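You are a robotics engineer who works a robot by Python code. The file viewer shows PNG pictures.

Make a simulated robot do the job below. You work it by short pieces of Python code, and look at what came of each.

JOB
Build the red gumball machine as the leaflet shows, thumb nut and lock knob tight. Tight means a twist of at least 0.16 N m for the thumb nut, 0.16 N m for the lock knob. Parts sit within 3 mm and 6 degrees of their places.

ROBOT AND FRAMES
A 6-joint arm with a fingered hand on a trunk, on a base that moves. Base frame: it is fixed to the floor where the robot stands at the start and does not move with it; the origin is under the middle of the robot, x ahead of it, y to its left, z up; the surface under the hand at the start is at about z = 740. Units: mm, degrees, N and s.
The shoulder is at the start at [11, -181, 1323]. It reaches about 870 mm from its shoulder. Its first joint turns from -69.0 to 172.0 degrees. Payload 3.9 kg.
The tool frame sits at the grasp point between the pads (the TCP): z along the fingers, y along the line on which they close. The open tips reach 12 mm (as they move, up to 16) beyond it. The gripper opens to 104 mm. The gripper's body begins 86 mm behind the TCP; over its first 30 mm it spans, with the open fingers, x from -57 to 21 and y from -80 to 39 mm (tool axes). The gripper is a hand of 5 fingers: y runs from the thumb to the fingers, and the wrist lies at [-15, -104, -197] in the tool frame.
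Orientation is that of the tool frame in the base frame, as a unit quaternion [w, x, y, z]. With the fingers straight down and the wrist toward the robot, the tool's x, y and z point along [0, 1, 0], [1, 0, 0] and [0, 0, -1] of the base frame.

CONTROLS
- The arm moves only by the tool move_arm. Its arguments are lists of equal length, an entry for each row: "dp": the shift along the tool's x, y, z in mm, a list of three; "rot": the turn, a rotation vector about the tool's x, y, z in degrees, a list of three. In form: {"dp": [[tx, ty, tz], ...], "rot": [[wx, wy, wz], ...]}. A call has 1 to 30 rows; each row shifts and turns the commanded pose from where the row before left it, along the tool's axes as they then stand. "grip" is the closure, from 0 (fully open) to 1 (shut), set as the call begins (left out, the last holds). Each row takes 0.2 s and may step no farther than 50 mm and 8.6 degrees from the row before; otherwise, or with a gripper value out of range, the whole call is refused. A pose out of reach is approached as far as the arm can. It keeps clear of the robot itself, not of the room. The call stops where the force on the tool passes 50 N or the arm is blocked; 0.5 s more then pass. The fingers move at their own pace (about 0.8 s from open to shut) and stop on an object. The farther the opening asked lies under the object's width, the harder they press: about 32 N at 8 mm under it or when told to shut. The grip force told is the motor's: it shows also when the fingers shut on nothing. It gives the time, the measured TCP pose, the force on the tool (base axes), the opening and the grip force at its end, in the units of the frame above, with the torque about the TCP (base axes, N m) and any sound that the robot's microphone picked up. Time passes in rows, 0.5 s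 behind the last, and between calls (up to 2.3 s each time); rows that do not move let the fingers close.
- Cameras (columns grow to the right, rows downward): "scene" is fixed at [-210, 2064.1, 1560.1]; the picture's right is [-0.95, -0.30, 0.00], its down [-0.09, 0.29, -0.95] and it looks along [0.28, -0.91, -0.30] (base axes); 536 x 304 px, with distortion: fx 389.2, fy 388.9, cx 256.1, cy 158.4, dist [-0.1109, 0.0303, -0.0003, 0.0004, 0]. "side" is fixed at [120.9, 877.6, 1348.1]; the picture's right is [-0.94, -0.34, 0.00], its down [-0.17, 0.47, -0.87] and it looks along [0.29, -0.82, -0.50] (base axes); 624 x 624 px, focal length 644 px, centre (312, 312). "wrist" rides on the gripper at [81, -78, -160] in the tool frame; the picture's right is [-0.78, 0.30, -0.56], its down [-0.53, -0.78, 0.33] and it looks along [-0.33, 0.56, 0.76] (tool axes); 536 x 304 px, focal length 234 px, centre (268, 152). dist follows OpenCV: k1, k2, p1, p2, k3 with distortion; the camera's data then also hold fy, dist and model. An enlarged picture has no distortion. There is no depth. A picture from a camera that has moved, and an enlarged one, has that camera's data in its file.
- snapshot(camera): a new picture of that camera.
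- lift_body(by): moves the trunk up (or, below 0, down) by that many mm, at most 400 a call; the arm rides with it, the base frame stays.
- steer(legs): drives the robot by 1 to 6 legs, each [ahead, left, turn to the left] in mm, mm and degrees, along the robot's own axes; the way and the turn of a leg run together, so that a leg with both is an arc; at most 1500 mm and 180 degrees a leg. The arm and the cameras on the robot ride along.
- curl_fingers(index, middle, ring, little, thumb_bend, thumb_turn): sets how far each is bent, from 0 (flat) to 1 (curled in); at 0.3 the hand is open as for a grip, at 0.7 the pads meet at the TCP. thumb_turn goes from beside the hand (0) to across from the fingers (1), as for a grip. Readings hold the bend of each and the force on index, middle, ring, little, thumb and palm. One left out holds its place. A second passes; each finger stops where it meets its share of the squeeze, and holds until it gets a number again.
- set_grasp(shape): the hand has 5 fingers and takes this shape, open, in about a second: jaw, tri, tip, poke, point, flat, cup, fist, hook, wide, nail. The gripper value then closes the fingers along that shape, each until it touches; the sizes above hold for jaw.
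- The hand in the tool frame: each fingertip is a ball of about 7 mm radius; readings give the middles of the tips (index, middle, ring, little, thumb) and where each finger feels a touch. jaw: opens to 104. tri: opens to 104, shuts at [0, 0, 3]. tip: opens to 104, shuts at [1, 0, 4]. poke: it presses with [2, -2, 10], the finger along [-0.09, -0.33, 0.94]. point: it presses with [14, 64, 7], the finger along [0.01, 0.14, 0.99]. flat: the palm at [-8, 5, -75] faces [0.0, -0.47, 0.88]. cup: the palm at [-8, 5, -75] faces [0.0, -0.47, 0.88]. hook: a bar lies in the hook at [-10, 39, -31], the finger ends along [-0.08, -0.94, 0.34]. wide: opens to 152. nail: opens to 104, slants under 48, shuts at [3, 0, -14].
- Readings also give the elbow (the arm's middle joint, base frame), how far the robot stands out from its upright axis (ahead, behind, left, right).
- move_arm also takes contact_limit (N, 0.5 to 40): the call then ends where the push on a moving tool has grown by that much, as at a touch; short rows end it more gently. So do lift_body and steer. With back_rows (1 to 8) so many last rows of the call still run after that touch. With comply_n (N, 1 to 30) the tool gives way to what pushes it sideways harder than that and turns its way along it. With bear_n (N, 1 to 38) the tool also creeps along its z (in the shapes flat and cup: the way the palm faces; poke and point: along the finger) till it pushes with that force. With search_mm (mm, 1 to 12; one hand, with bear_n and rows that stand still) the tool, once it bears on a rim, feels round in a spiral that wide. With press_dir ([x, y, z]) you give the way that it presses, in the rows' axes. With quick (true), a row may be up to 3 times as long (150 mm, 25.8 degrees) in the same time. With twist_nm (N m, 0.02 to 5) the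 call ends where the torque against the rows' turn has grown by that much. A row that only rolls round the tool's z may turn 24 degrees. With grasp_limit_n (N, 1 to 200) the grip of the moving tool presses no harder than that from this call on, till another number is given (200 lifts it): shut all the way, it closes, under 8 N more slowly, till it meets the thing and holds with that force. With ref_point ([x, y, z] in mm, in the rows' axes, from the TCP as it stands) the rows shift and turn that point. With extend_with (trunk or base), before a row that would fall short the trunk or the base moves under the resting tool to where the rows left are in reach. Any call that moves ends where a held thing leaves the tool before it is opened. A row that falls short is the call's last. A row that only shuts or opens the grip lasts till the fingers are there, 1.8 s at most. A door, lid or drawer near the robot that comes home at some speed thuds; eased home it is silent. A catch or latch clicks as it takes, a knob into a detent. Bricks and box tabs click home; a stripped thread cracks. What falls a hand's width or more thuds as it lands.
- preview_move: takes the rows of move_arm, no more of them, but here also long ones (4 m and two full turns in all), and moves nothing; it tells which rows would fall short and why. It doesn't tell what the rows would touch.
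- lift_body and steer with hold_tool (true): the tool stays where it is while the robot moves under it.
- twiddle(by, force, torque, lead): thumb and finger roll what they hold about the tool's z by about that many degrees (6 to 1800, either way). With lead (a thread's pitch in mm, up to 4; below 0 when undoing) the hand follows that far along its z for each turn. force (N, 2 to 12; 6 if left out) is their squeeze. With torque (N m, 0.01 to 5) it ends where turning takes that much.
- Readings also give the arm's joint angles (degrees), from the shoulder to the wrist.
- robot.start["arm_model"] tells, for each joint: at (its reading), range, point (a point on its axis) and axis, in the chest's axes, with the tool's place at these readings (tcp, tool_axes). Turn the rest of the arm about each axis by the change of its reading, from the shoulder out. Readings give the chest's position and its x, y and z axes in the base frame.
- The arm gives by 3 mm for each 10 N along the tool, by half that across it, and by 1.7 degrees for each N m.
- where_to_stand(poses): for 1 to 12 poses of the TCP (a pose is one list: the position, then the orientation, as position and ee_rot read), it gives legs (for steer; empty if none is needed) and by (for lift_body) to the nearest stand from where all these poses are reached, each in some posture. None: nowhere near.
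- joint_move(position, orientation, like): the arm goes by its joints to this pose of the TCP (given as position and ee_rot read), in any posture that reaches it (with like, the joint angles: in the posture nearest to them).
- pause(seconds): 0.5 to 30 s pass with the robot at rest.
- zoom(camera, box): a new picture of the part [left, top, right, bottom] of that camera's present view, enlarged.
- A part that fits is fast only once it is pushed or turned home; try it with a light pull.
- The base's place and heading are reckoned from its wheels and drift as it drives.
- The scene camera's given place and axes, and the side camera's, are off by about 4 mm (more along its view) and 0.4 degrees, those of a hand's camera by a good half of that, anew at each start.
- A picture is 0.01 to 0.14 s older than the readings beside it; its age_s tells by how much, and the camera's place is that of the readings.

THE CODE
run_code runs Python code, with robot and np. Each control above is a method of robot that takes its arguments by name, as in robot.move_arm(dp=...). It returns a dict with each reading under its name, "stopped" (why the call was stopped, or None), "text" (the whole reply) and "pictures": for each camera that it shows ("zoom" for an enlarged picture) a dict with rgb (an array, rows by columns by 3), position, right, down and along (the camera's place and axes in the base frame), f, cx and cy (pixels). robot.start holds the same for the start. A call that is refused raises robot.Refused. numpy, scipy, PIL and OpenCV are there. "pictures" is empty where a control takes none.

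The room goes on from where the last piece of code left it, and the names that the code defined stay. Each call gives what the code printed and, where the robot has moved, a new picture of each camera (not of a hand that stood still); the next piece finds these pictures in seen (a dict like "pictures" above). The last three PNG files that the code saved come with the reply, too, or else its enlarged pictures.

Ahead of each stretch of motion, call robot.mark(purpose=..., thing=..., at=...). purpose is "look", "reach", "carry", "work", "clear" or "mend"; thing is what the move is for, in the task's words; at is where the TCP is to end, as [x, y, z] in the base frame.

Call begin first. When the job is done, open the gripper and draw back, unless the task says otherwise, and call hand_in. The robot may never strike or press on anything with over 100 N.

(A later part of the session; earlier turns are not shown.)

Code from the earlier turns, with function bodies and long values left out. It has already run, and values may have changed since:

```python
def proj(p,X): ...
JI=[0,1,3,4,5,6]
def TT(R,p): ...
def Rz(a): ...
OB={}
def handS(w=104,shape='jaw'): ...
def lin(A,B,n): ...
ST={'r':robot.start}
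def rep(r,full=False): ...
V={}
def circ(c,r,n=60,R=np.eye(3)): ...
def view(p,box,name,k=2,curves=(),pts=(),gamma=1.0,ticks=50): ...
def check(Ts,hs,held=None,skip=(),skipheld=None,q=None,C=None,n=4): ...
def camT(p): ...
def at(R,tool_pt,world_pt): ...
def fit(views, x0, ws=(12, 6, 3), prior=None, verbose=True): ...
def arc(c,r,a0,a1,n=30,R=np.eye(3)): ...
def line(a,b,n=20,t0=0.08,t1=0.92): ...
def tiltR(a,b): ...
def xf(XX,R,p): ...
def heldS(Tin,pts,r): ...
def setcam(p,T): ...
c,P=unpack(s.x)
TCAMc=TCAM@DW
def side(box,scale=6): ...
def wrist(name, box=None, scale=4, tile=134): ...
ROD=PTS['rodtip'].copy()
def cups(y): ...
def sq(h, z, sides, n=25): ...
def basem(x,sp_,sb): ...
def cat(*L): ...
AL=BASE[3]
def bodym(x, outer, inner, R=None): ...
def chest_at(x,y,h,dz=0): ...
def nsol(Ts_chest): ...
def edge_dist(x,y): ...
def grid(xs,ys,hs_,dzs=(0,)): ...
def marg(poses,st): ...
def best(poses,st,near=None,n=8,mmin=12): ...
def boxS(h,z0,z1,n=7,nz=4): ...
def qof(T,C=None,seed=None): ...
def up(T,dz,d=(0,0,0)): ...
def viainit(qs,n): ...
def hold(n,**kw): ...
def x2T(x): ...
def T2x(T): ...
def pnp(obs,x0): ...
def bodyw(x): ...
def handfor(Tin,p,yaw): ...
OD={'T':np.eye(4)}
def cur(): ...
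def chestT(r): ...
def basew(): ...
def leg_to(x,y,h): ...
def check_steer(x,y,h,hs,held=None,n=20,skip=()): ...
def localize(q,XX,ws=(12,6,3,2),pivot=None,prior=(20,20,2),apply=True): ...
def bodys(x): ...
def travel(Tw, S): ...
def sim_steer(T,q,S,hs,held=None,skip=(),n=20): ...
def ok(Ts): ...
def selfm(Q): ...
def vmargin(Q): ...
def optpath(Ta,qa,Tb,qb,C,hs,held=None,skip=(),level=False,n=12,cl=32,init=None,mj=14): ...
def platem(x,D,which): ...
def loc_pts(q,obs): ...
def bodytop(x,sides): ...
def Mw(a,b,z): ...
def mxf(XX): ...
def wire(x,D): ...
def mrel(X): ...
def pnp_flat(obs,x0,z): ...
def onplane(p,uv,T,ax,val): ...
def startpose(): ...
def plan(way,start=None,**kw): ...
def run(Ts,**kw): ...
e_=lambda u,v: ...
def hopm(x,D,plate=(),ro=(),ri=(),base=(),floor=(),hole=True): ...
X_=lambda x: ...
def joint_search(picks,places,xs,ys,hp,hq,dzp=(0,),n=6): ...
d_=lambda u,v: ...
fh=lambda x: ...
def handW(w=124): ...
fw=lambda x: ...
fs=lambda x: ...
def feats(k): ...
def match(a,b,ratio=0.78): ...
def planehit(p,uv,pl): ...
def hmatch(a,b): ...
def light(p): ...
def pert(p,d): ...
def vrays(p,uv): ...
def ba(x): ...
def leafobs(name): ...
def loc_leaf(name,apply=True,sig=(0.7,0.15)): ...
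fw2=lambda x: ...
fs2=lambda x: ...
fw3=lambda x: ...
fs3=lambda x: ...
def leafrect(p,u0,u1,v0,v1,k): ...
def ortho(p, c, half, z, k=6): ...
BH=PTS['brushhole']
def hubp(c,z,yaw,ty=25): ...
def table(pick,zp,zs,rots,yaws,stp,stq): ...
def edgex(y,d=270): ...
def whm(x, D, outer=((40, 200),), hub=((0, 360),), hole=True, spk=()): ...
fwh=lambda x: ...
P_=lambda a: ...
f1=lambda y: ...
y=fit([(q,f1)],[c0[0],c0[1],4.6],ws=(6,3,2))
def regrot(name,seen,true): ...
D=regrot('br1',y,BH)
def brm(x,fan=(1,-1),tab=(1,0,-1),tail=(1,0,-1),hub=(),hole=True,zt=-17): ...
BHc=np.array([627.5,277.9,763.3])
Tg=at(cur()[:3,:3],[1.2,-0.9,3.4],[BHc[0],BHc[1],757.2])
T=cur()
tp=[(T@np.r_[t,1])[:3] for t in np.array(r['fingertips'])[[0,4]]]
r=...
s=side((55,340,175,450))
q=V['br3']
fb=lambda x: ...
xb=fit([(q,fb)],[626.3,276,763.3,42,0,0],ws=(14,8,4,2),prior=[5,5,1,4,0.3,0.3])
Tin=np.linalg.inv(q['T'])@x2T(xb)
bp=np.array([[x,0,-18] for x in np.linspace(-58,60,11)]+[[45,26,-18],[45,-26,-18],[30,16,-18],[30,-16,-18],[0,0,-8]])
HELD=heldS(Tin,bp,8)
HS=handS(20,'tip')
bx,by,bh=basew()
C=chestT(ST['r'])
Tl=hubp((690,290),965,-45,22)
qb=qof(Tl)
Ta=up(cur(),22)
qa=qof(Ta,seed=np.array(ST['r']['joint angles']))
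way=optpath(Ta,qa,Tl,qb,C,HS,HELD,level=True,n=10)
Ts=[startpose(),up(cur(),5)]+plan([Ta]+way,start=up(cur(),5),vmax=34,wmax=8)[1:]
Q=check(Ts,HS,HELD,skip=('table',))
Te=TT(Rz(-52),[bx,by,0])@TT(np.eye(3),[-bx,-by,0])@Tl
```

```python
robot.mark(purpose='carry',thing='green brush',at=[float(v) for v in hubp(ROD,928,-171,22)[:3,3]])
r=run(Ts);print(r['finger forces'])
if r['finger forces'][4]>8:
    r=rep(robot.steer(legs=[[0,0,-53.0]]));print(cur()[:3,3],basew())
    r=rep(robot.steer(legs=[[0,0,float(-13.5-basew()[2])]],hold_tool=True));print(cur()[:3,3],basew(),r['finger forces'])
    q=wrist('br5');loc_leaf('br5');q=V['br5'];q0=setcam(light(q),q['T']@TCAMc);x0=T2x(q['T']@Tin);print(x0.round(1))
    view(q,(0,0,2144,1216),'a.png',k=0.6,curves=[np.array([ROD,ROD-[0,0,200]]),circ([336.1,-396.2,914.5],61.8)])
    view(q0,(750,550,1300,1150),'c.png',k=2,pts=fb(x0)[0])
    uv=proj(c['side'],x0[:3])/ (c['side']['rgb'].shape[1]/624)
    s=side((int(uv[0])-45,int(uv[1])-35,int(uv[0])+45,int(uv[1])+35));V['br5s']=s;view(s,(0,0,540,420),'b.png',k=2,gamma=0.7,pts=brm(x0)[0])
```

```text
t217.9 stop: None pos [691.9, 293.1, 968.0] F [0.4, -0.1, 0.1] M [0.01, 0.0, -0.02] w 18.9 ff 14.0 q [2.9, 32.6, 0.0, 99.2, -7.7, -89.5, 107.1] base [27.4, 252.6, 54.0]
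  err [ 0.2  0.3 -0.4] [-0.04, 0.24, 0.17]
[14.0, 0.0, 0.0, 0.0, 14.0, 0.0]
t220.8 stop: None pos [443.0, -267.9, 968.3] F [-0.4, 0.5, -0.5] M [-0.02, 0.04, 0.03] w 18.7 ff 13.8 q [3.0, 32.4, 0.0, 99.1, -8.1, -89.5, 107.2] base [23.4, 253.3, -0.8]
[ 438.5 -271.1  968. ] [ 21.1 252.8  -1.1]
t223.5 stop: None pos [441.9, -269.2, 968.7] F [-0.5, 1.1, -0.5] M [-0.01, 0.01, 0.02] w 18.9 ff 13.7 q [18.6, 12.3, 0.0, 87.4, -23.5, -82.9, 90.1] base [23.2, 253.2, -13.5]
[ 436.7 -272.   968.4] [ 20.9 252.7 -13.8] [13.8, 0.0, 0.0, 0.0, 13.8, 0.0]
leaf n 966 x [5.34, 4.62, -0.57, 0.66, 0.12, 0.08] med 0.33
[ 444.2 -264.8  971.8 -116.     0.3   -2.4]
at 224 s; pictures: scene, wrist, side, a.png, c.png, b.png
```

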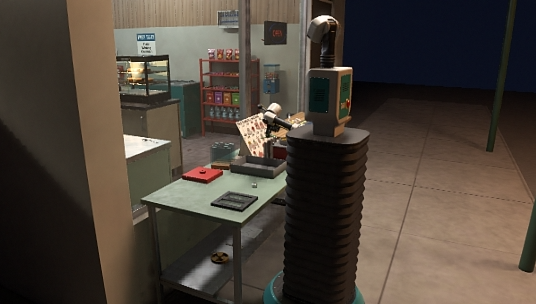

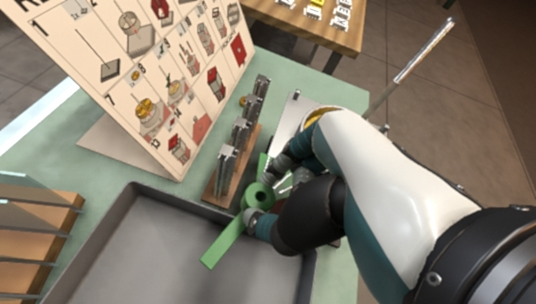

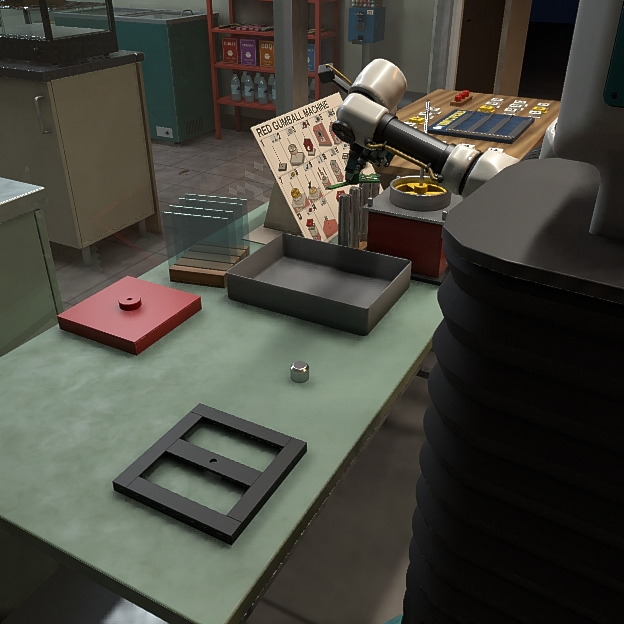

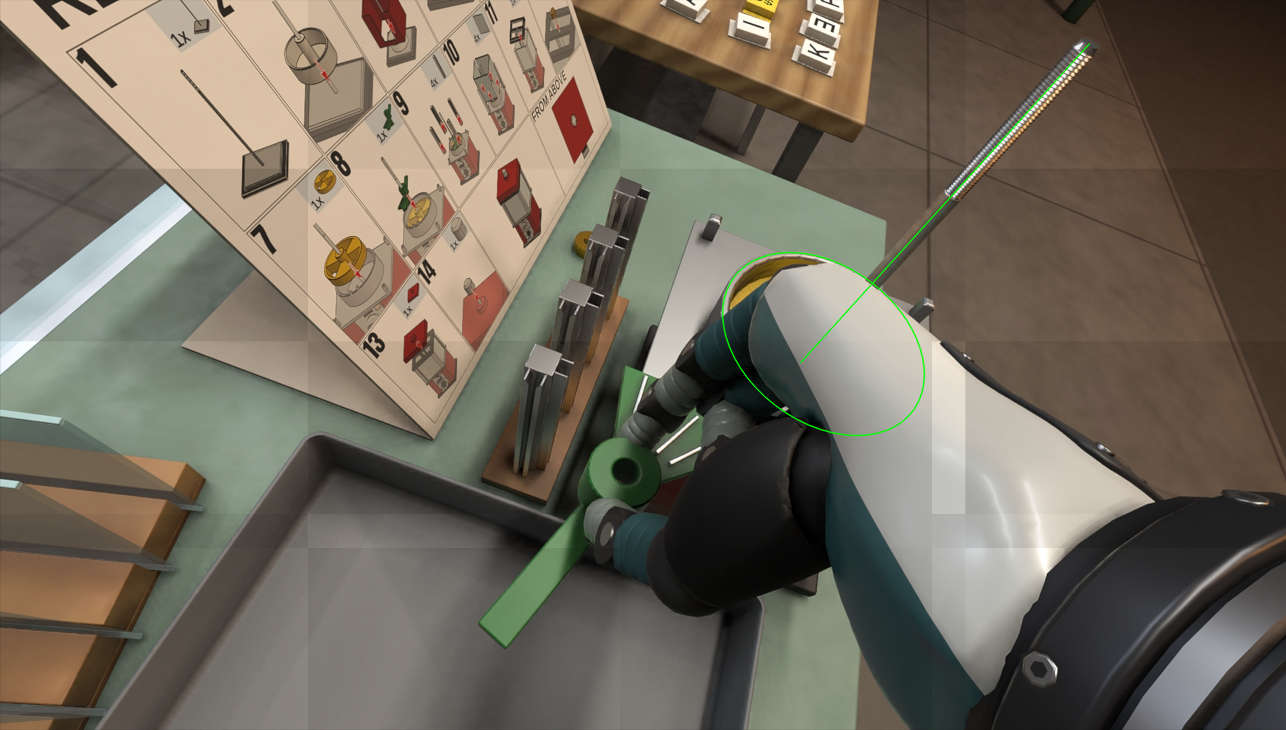

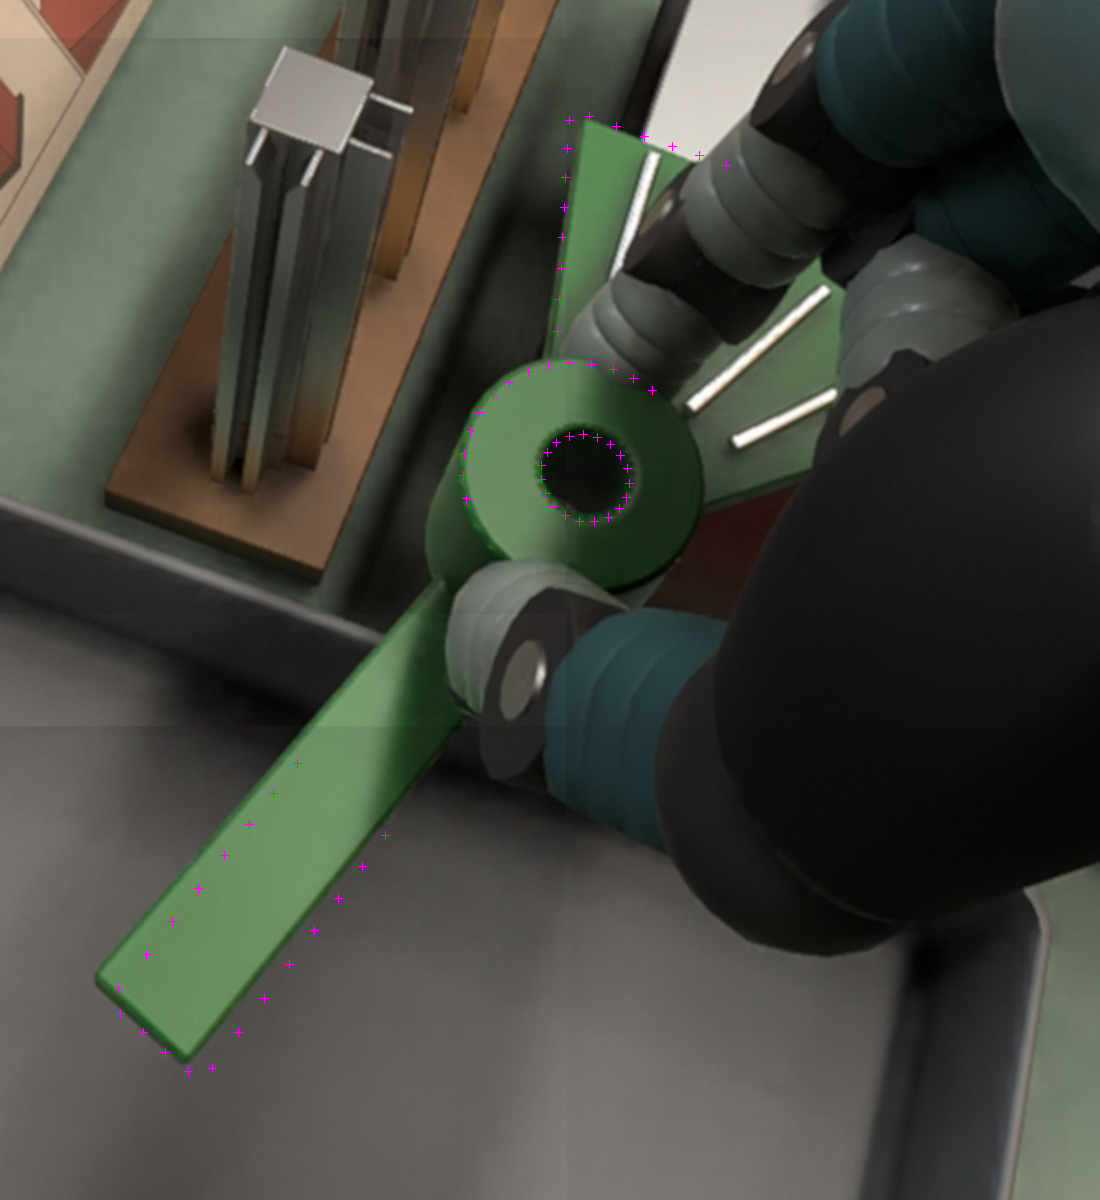

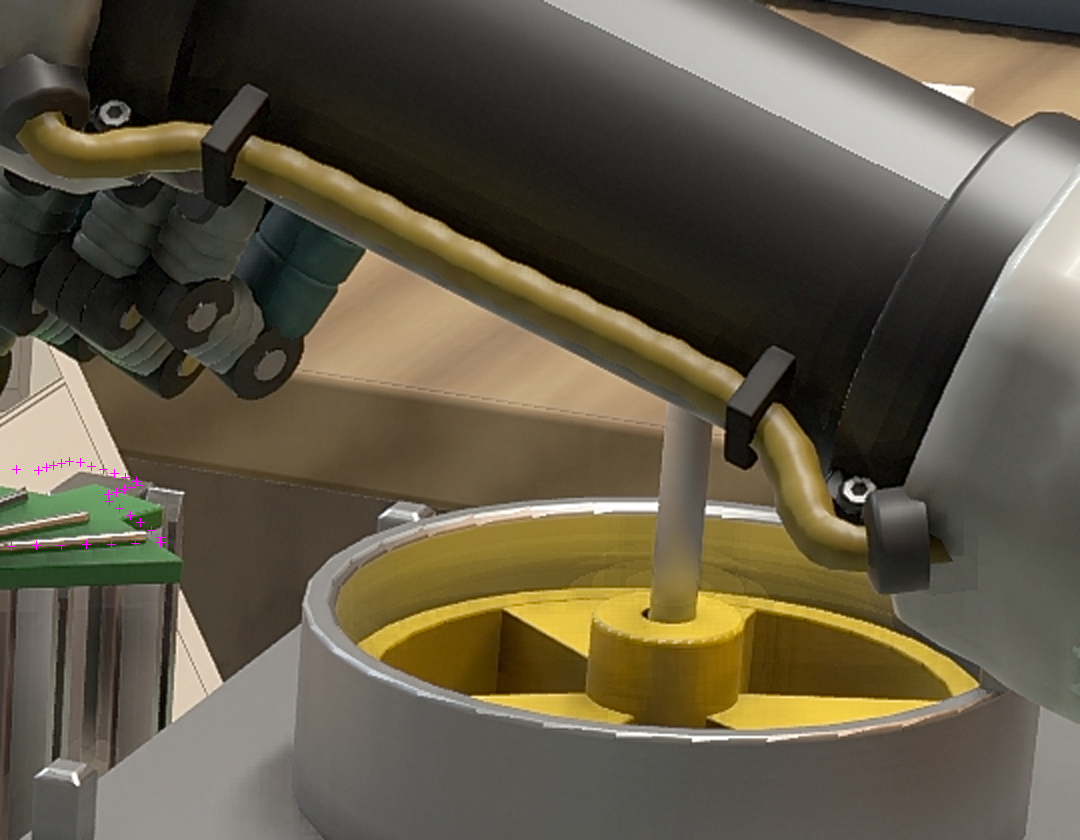

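```python
s=side((318,160,398,200));V['br5s']=s
fb=lambda x: brm(x,fan=(1,),tab=(),tail=(1,0,-1),hub=((0,140),(230,300)))
x1=pnp([(q0,[-61.4,5.5,-17],(750+97/2,550+977/2)),(q0,[-61.4,-5.5,-17],(750+186/2,550+1058/2)),(q0,[45.3,29.6,-17],(750+586/2,550+121/2)),(q0,[0,0,0],(750+585/2,550+474/2))],x0)
xb=fit([(q0,fb)],x1,ws=(5,3,2),prior=[3,3,1,4,2,2])
view(q0,(750,550,1300,1150),'c.png',k=2,pts=fb(xb)[0])
view(s,(0,0,480,240),'b.png',k=3,gamma=0.7,pts=brm(xb)[0])
```

```text
pnp [444.07, -265.89, 970.02, -118.38, 1.56, -1.07] 0.4
fit [444.23, -266.31, 970.36, -117.83, 1.76, -1.79] sd [0.06, 0.08, 0.22, 0.1, 0.18, 0.32] n 79 med 0.42 inl 0.92
at 224 s; pictures: c.png, b.png
```

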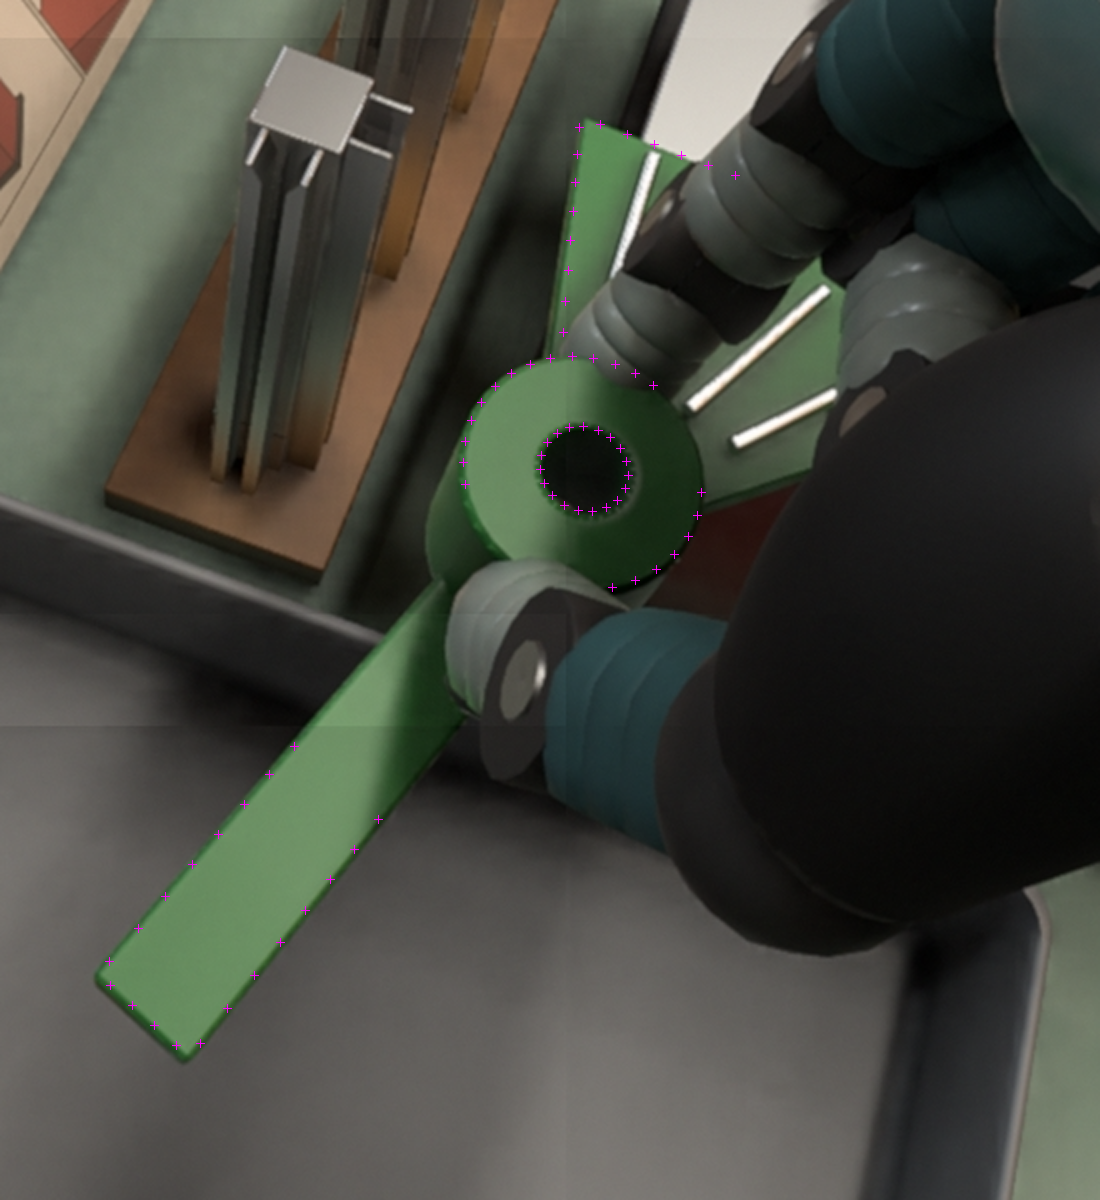

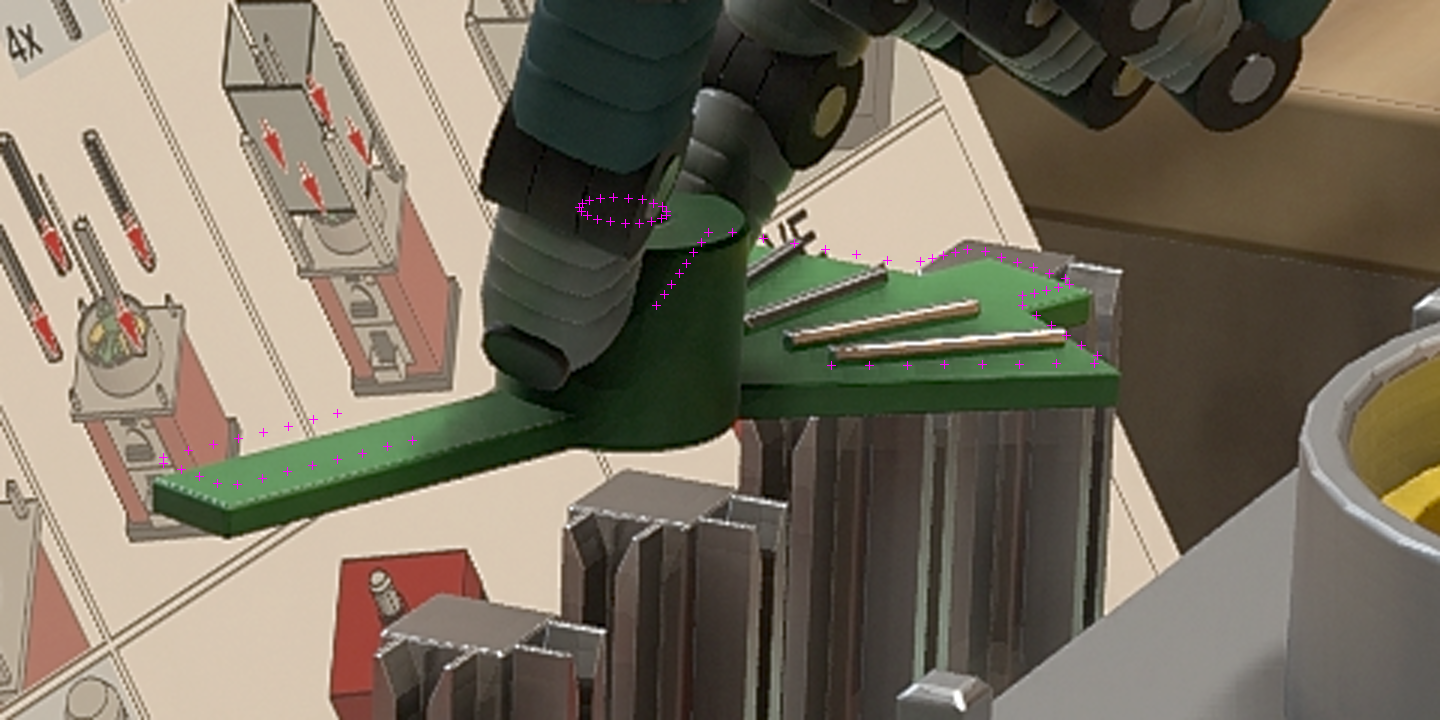

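```python
xb2=xb.copy();xb2[4:]=[0.9,-1.3];xb2[:3]+=[0,0.3,-0.3]
Tin=np.linalg.inv(q['T'])@x2T(xb2);HELD=heldS(Tin,bp,6)
YB0=-130
T1=handfor(Tin,[405,-305,1100],-123);T2=handfor(Tin,[ROD[0]+16,ROD[1]+22,1124],YB0);T3=handfor(Tin,[ROD[0],ROD[1],1111.5],YB0)
Ts=plan([T1,T2,T3],vmax=32,blend=0.4)
print(np.array([(T@Tin)[:3,3] for T in Ts]).round())
Q=check(Ts,HS,HELD)
Td=[T3]+[handfor(Tin,[ROD[0],ROD[1],z],yw) for z,yw in zip(np.linspace(1100,935,12),np.interp(np.linspace(1100,935,12),[945,1060],[-188,YB0]))]
check(Td,HS,None,q=Q[-1])
if ok(Ts):
    r=run(Ts)
    q=wrist('br6');loc_leaf('br6');q=V['br6'];q0=setcam(light(q),q['T']@TCAMc);x0=T2x(q['T']@Tin);print(x0.round(2).tolist())
    xb=fit([(q0,fb)],x0,ws=(5,3,2),prior=[2,2,0.5,4,1,1])
    view(q,(700,450,1400,1150),'a.png',k=1.5,curves=[np.array([ROD,ROD-[0,0,200]]),circ([336.1,-396.2,914.5],57.5)],gamma=0.8)
    s=side((390,65,470,135));view(s,(0,0,480,420),'b.png',k=2.5,gamma=0.7,pts=brm(xb)[0],curves=[np.array([ROD,ROD-[0,0,200]])]+[circ(xb[:3]-[0,0,21],12.5)])
```

```text
[[ 444. -266.  970.]
 [ 440. -270.  983.]
 [ 432. -278. 1009.]
 [ 424. -286. 1036.]
 [ 416. -294. 1062.]
 [ 408. -302. 1088.]
 [ 394. -319. 1105.]
 [ 377. -341. 1113.]
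 [ 361. -363. 1120.]
 [ 344. -386. 1117.]
 [ 336. -396. 1112.]]
rows 10 ikerr 0.0 margin 8 maxstep 6 min|q6| 83 qend [  18.   45.  101.    5. -103.   99.] [(3.8, 'p:rod', 10), (19.5, 'h:rod', 10), (43.3, 'p:dring', 0), (47.0, 'p:peg0', 0)]
rows 12 ikerr 0.0 margin 11 maxstep 11 min|q6| 98 qend [  42.   21.   37.  -23. -101.  146.] [(2.7, 'h:rod', 9), (9.2, 'h:dring', 12), (9.2, 'h:dring2', 12), (10.4, 'h:whub', 12)]
t225.9 stop: None pos [332.9, -398.0, 1108.2] F [0.8, -0.1, -0.2] M [0.02, -0.02, 0.01] w 18.3 ff 13.9 q [17.1, 45.1, 0.0, 101.3, 4.4, -103.2, 99.0] base [23.2, 253.2, -13.5]
  err [-0.2 -0.2 -1.8] [-0.22, -0.12, -0.0]
leaf n 3835 x [-0.69, -0.77, -0.13, -0.04, 0.23, 0.07] med 0.22
[335.17, -397.36, 1109.71, -130.04, -0.22, -0.12]
fit [334.97, -397.43, 1110.04, -129.88, -0.27, -1.08] sd [0.07, 0.07, 0.22, 0.09, 0.19, 0.36] n 79 med 0.57 inl 0.87
at 226 s; pictures: scene, wrist, side, a.png, b.png
```

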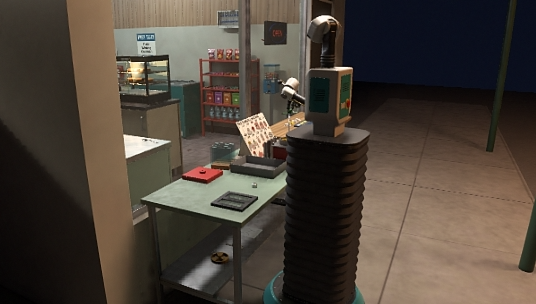

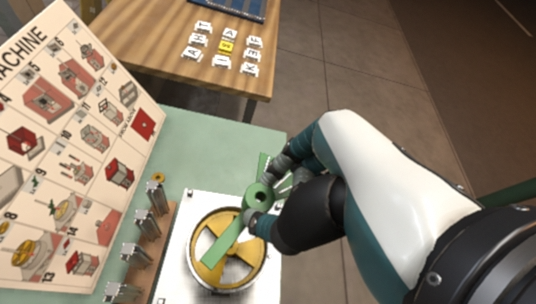

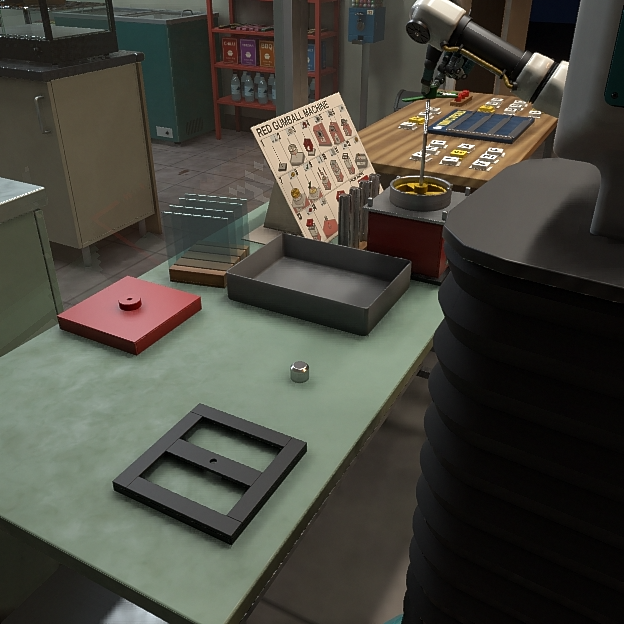

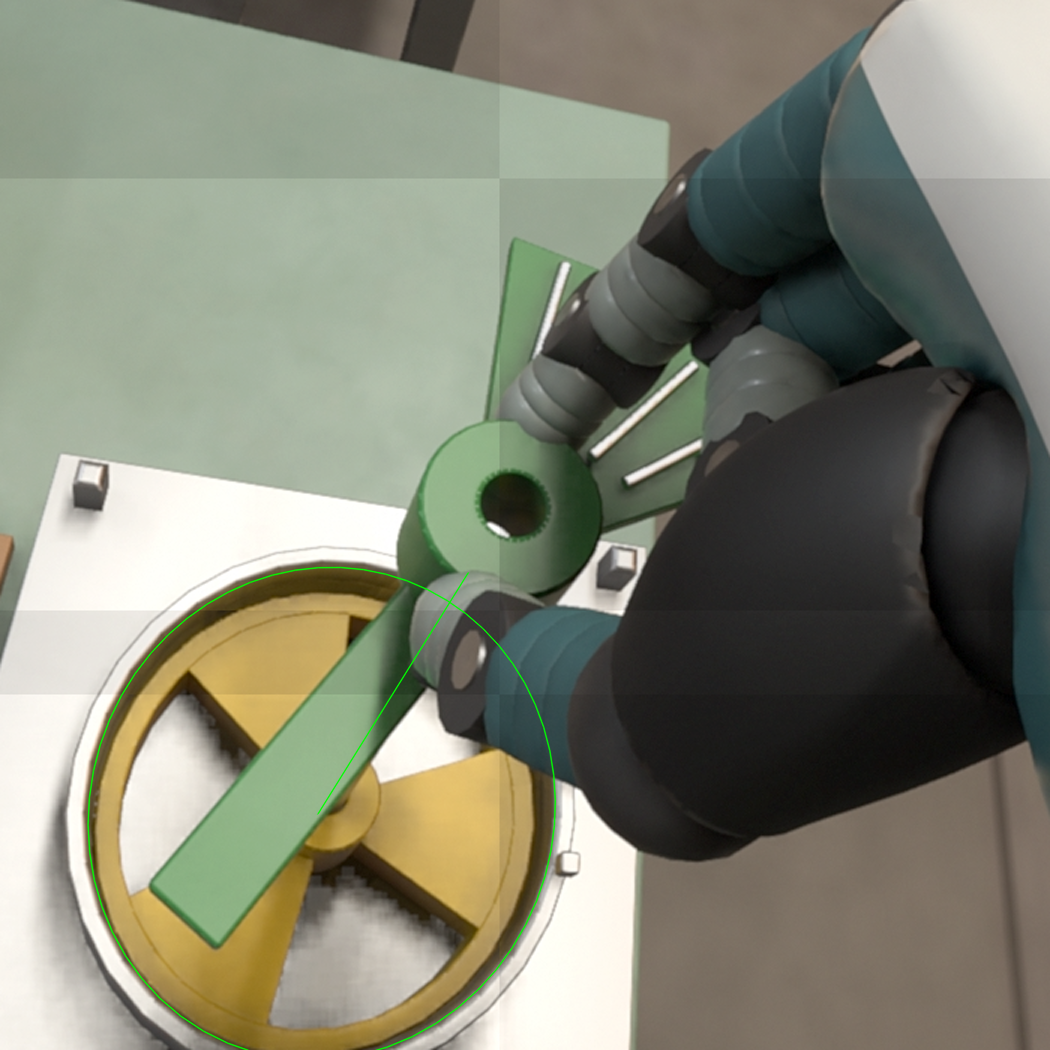

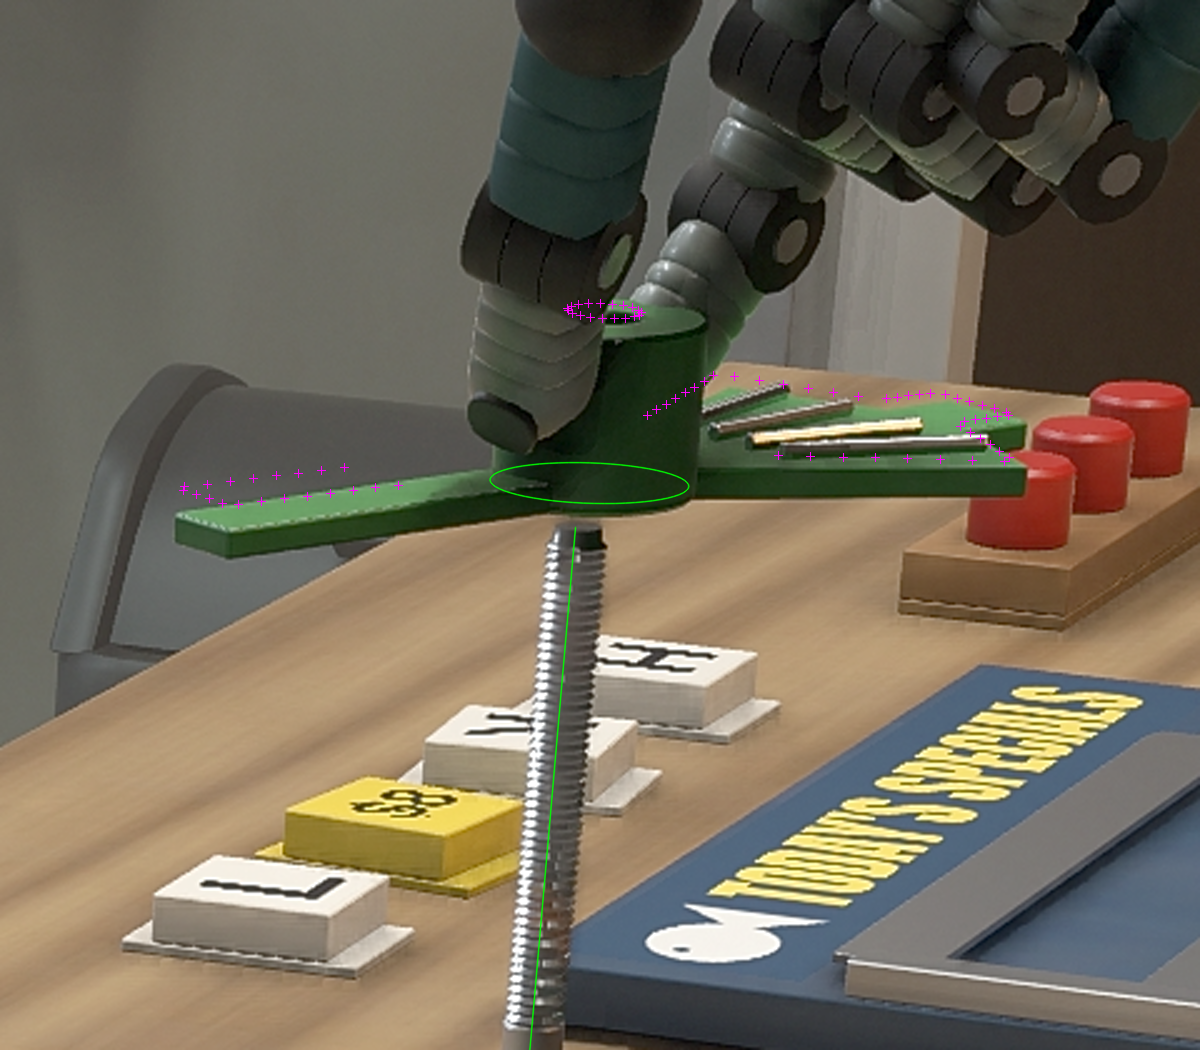

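```python
Tin=np.linalg.inv(q['T'])@x2T([334.65,-397.8,1108.5,-129.9,-0.6,-0.3])
Hx=cur()@Tin;R0=cur()[:3,:3]
def keepR(p): return at(R0,Tin[:3,3],p)
Ts=[startpose()]+[keepR([ROD[0],ROD[1],z]) for z in (1108,1106.5,1104,1101,1097.5,1093.5,1089)]
r=run(Ts,contact_limit=2.5)
print(r['finger forces'],T2x(cur()@Tin).round(2).tolist())
s=side((390,65,470,135));view(s,(0,0,480,420),'b.png',k=2,gamma=0.7)
```

```text
t227.7 stop: stopped in row 6: the force on the tool changed by as much as was asked; the commanded pose now lies on the row's line, as far along as the tool got pos [334.9, -394.9, 1102.0] F [-0.2, -0.7, -0.6] M [0.01, 0.03, 0.02] w 18.4 ff 14.2 q [17.2, 43.6, 0.0, 100.5, 2.7, -102.5, 98.5] base [23.2, 253.2, -13.5]
  err [ 1.2  1.3 12.9] [-0.03, 0.11, -0.05]
[13.9, 0.0, 0.0, 0.0, 12.9, 0.0] [337.22, -395.1, 1101.93, -129.95, -0.63, -0.19]
at 228 s; pictures: scene, wrist, side, b.png
```

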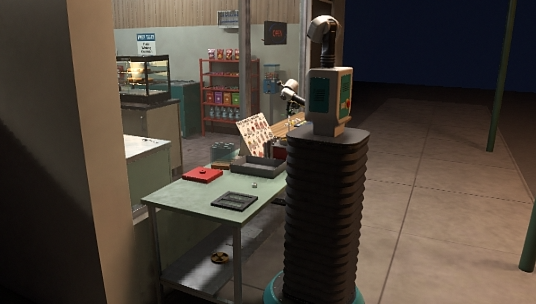

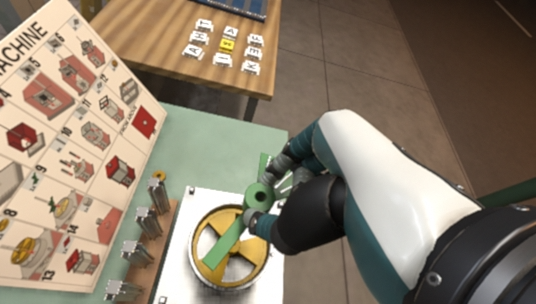

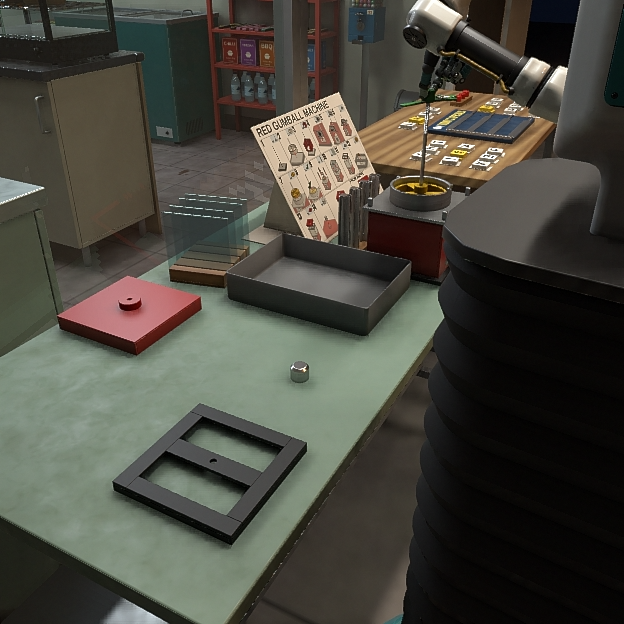

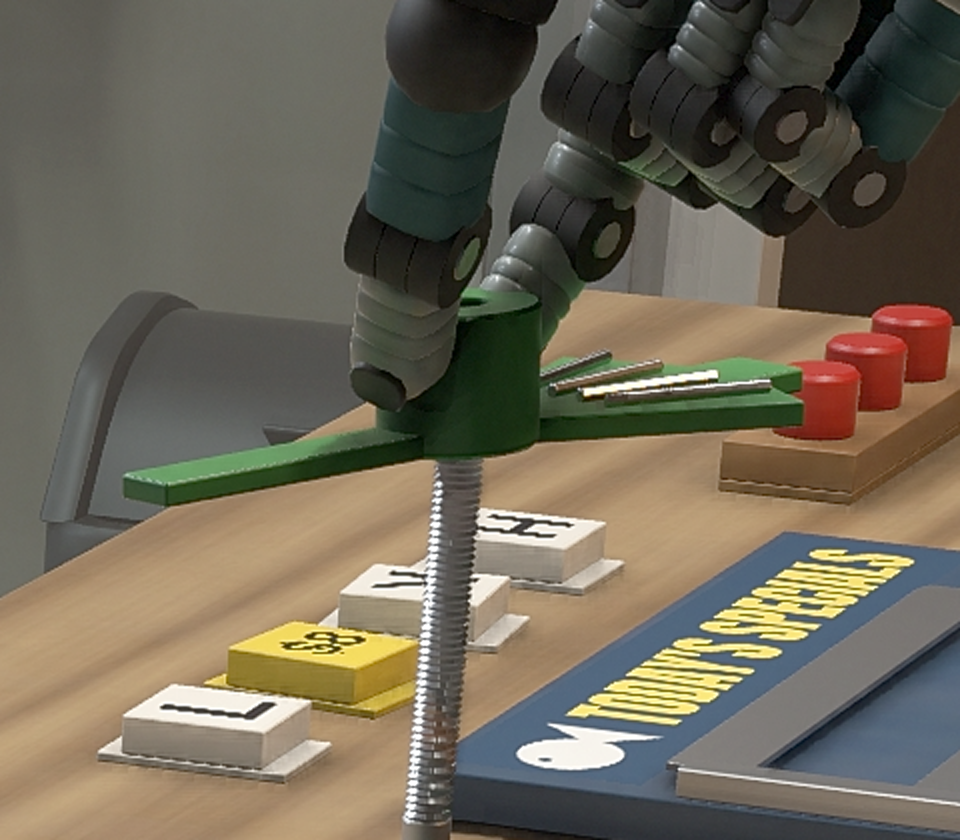

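```python
Ts=[cur()]+[keepR([ROD[0]+0.2,ROD[1]+0.2,z]) for z in (1101.5,1099.5,1096.5,1092.5,1088,1083,1078)]
r=run(Ts,contact_limit=4)
print(r['finger forces'],T2x(cur()@Tin).round(2).tolist())
s=side((390,65,470,135));view(s,(0,0,480,420),'b.png',k=2,gamma=0.7)
q=wrist('br7',box=[200,130,334,290]);x0=T2x(q['T']@Tin)
xb=fit([(q,fb)],x0,ws=(8,5,3,2),prior=[2,2,0.5,4,3,3]);view(q,(0,0,536,640),'a.png',k=1.6,pts=fb(xb)[0],gamma=0.8)
```

```text
t229.4 stop: None pos [331.7, -398.7, 1077.6] F [-0.2, 0.4, -0.9] M [-0.02, -0.01, 0.02] w 18.4 ff 14.2 q [14.5, 43.2, 0.0, 99.5, 2.5, -99.4, 100.2] base [23.2, 253.2, -13.5]
  err [-2.3 -1.7  0.1] [0.09, 0.08, 0.01]
[13.0, 0.0, 0.0, 0.0, 13.4, 0.1] [333.98, -397.88, 1078.13, -129.89, -0.51, -0.22]
fit [334.08, -397.37, 1078.22, -129.82, -1.61, -2.4] sd [0.07, 0.07, 0.21, 0.09, 0.22, 0.37] n 77 med 0.61 inl 0.87
at 229 s; pictures: scene, wrist, side, b.png, a.png
```

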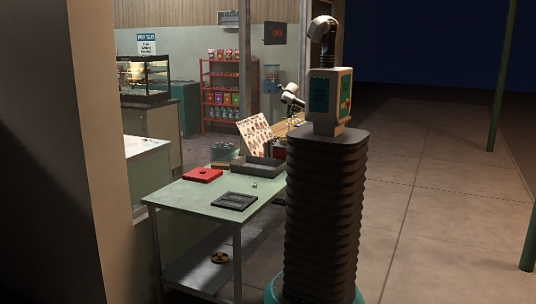

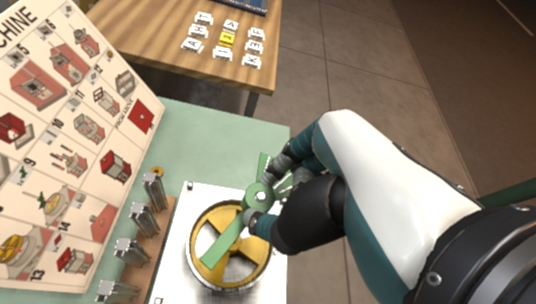

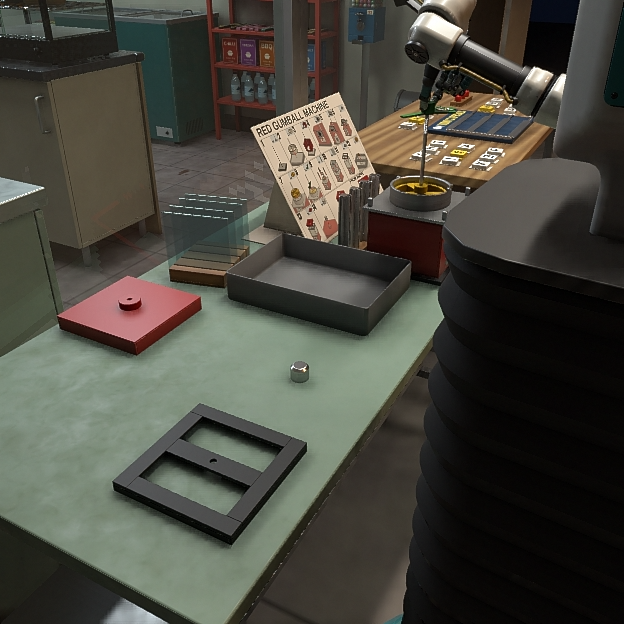

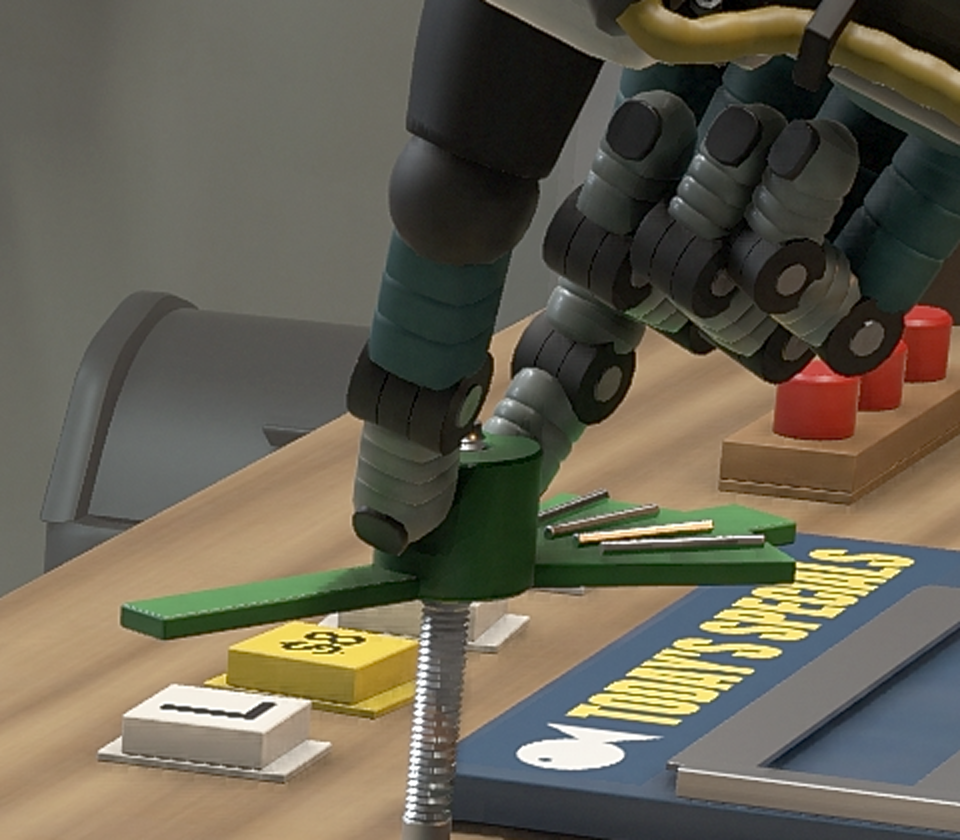

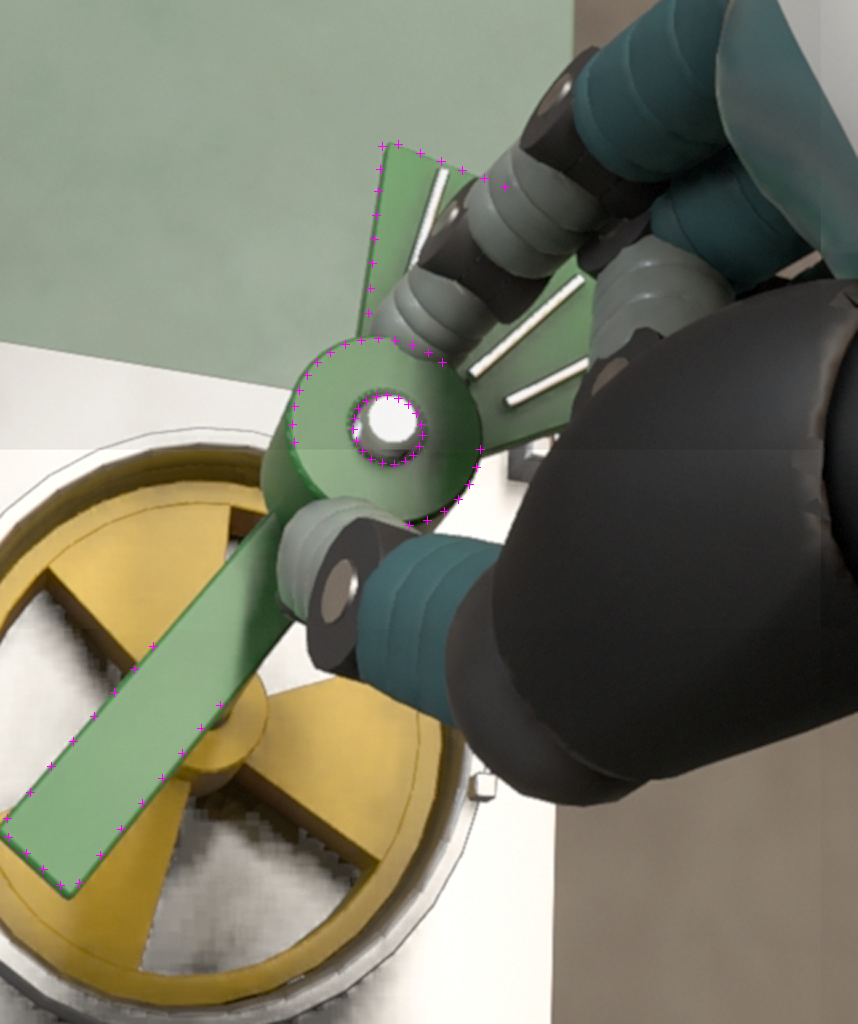

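```python
Tin=np.linalg.inv(q['T'])@x2T([334.0,-397.7,1077.8,-129.85,-1.0,-1.0])
zs=np.linspace(1071,947,17);yws=np.interp(zs,[955,1064],[AL-180,-129.9])
Ts=[startpose()]+[handfor(Tin,[335.4,-396.8,z],yw) for z,yw in zip(zs,yws)]
Q=check(Ts,HS,None,n=6);print(Q[::4][:,JI].round())
if ok(Ts):
    r=run(Ts,contact_limit=7)
    print(r['finger forces'],T2x(cur()@Tin).round(2).tolist())
    q=wrist('br8');x0=T2x(q['T']@Tin)
    xb=fit([(q,fb)],x0,ws=(12,8,5,3,2),prior=[2,2,0.5,4,3,3]);view(q,(600,400,1500,1216),'a.png',k=1.3,pts=fb(xb)[0],gamma=0.8)
    s=side((385,150,465,220));V['br8s']=s;view(s,(0,0,480,420),'b.png',k=2.5,gamma=0.7)
```

```text
rows 17 ikerr 0.0 margin 9 maxstep 6 min|q6| 98 qend [  43.   22.   39.  -22. -103.  144.] [(2.3, 'h:rod', 11), (22.9, 'h:dring', 17), (22.9, 'h:dring2', 17), (24.0, 'h:whub', 17), (57.4, 'h:deck', 17), (66.0, 'h:peg3', 17)]
[[  15.   43.   99.    3.  -99.  100.]
 [  19.   36.   91.   -6. -101.  103.]
 [  25.   29.   79.  -16. -104.  113.]
 [  32.   25.   63.  -21. -106.  127.]
 [  43.   22.   41.  -22. -104.  143.]]
t235.0 stop: None pos [335.1, -395.5, 946.4] F [-0.1, -0.6, 0.0] M [0.0, 0.0, 0.0] w 17.6 ff 14.5 q [42.0, 21.4, 0.0, 40.9, -22.1, -103.3, 143.9] base [23.2, 253.2, -13.5]
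  err [ 1.3  0.1 -1. ] [-0.31, -0.06, 0.19]
[13.6, 0.1, 0.0, 0.0, 13.1, 0.0] [336.74, -396.7, 946.01, 172.23, -0.31, -0.06]
fit [336.86, -397.26, 949.55, 171.99, 1.01, -2.8] sd [0.07, 0.06, 0.2, 0.07, 0.3, 0.16] n 75 med 0.27 inl 0.87
at 235 s; pictures: scene, wrist, side, a.png, b.png
```

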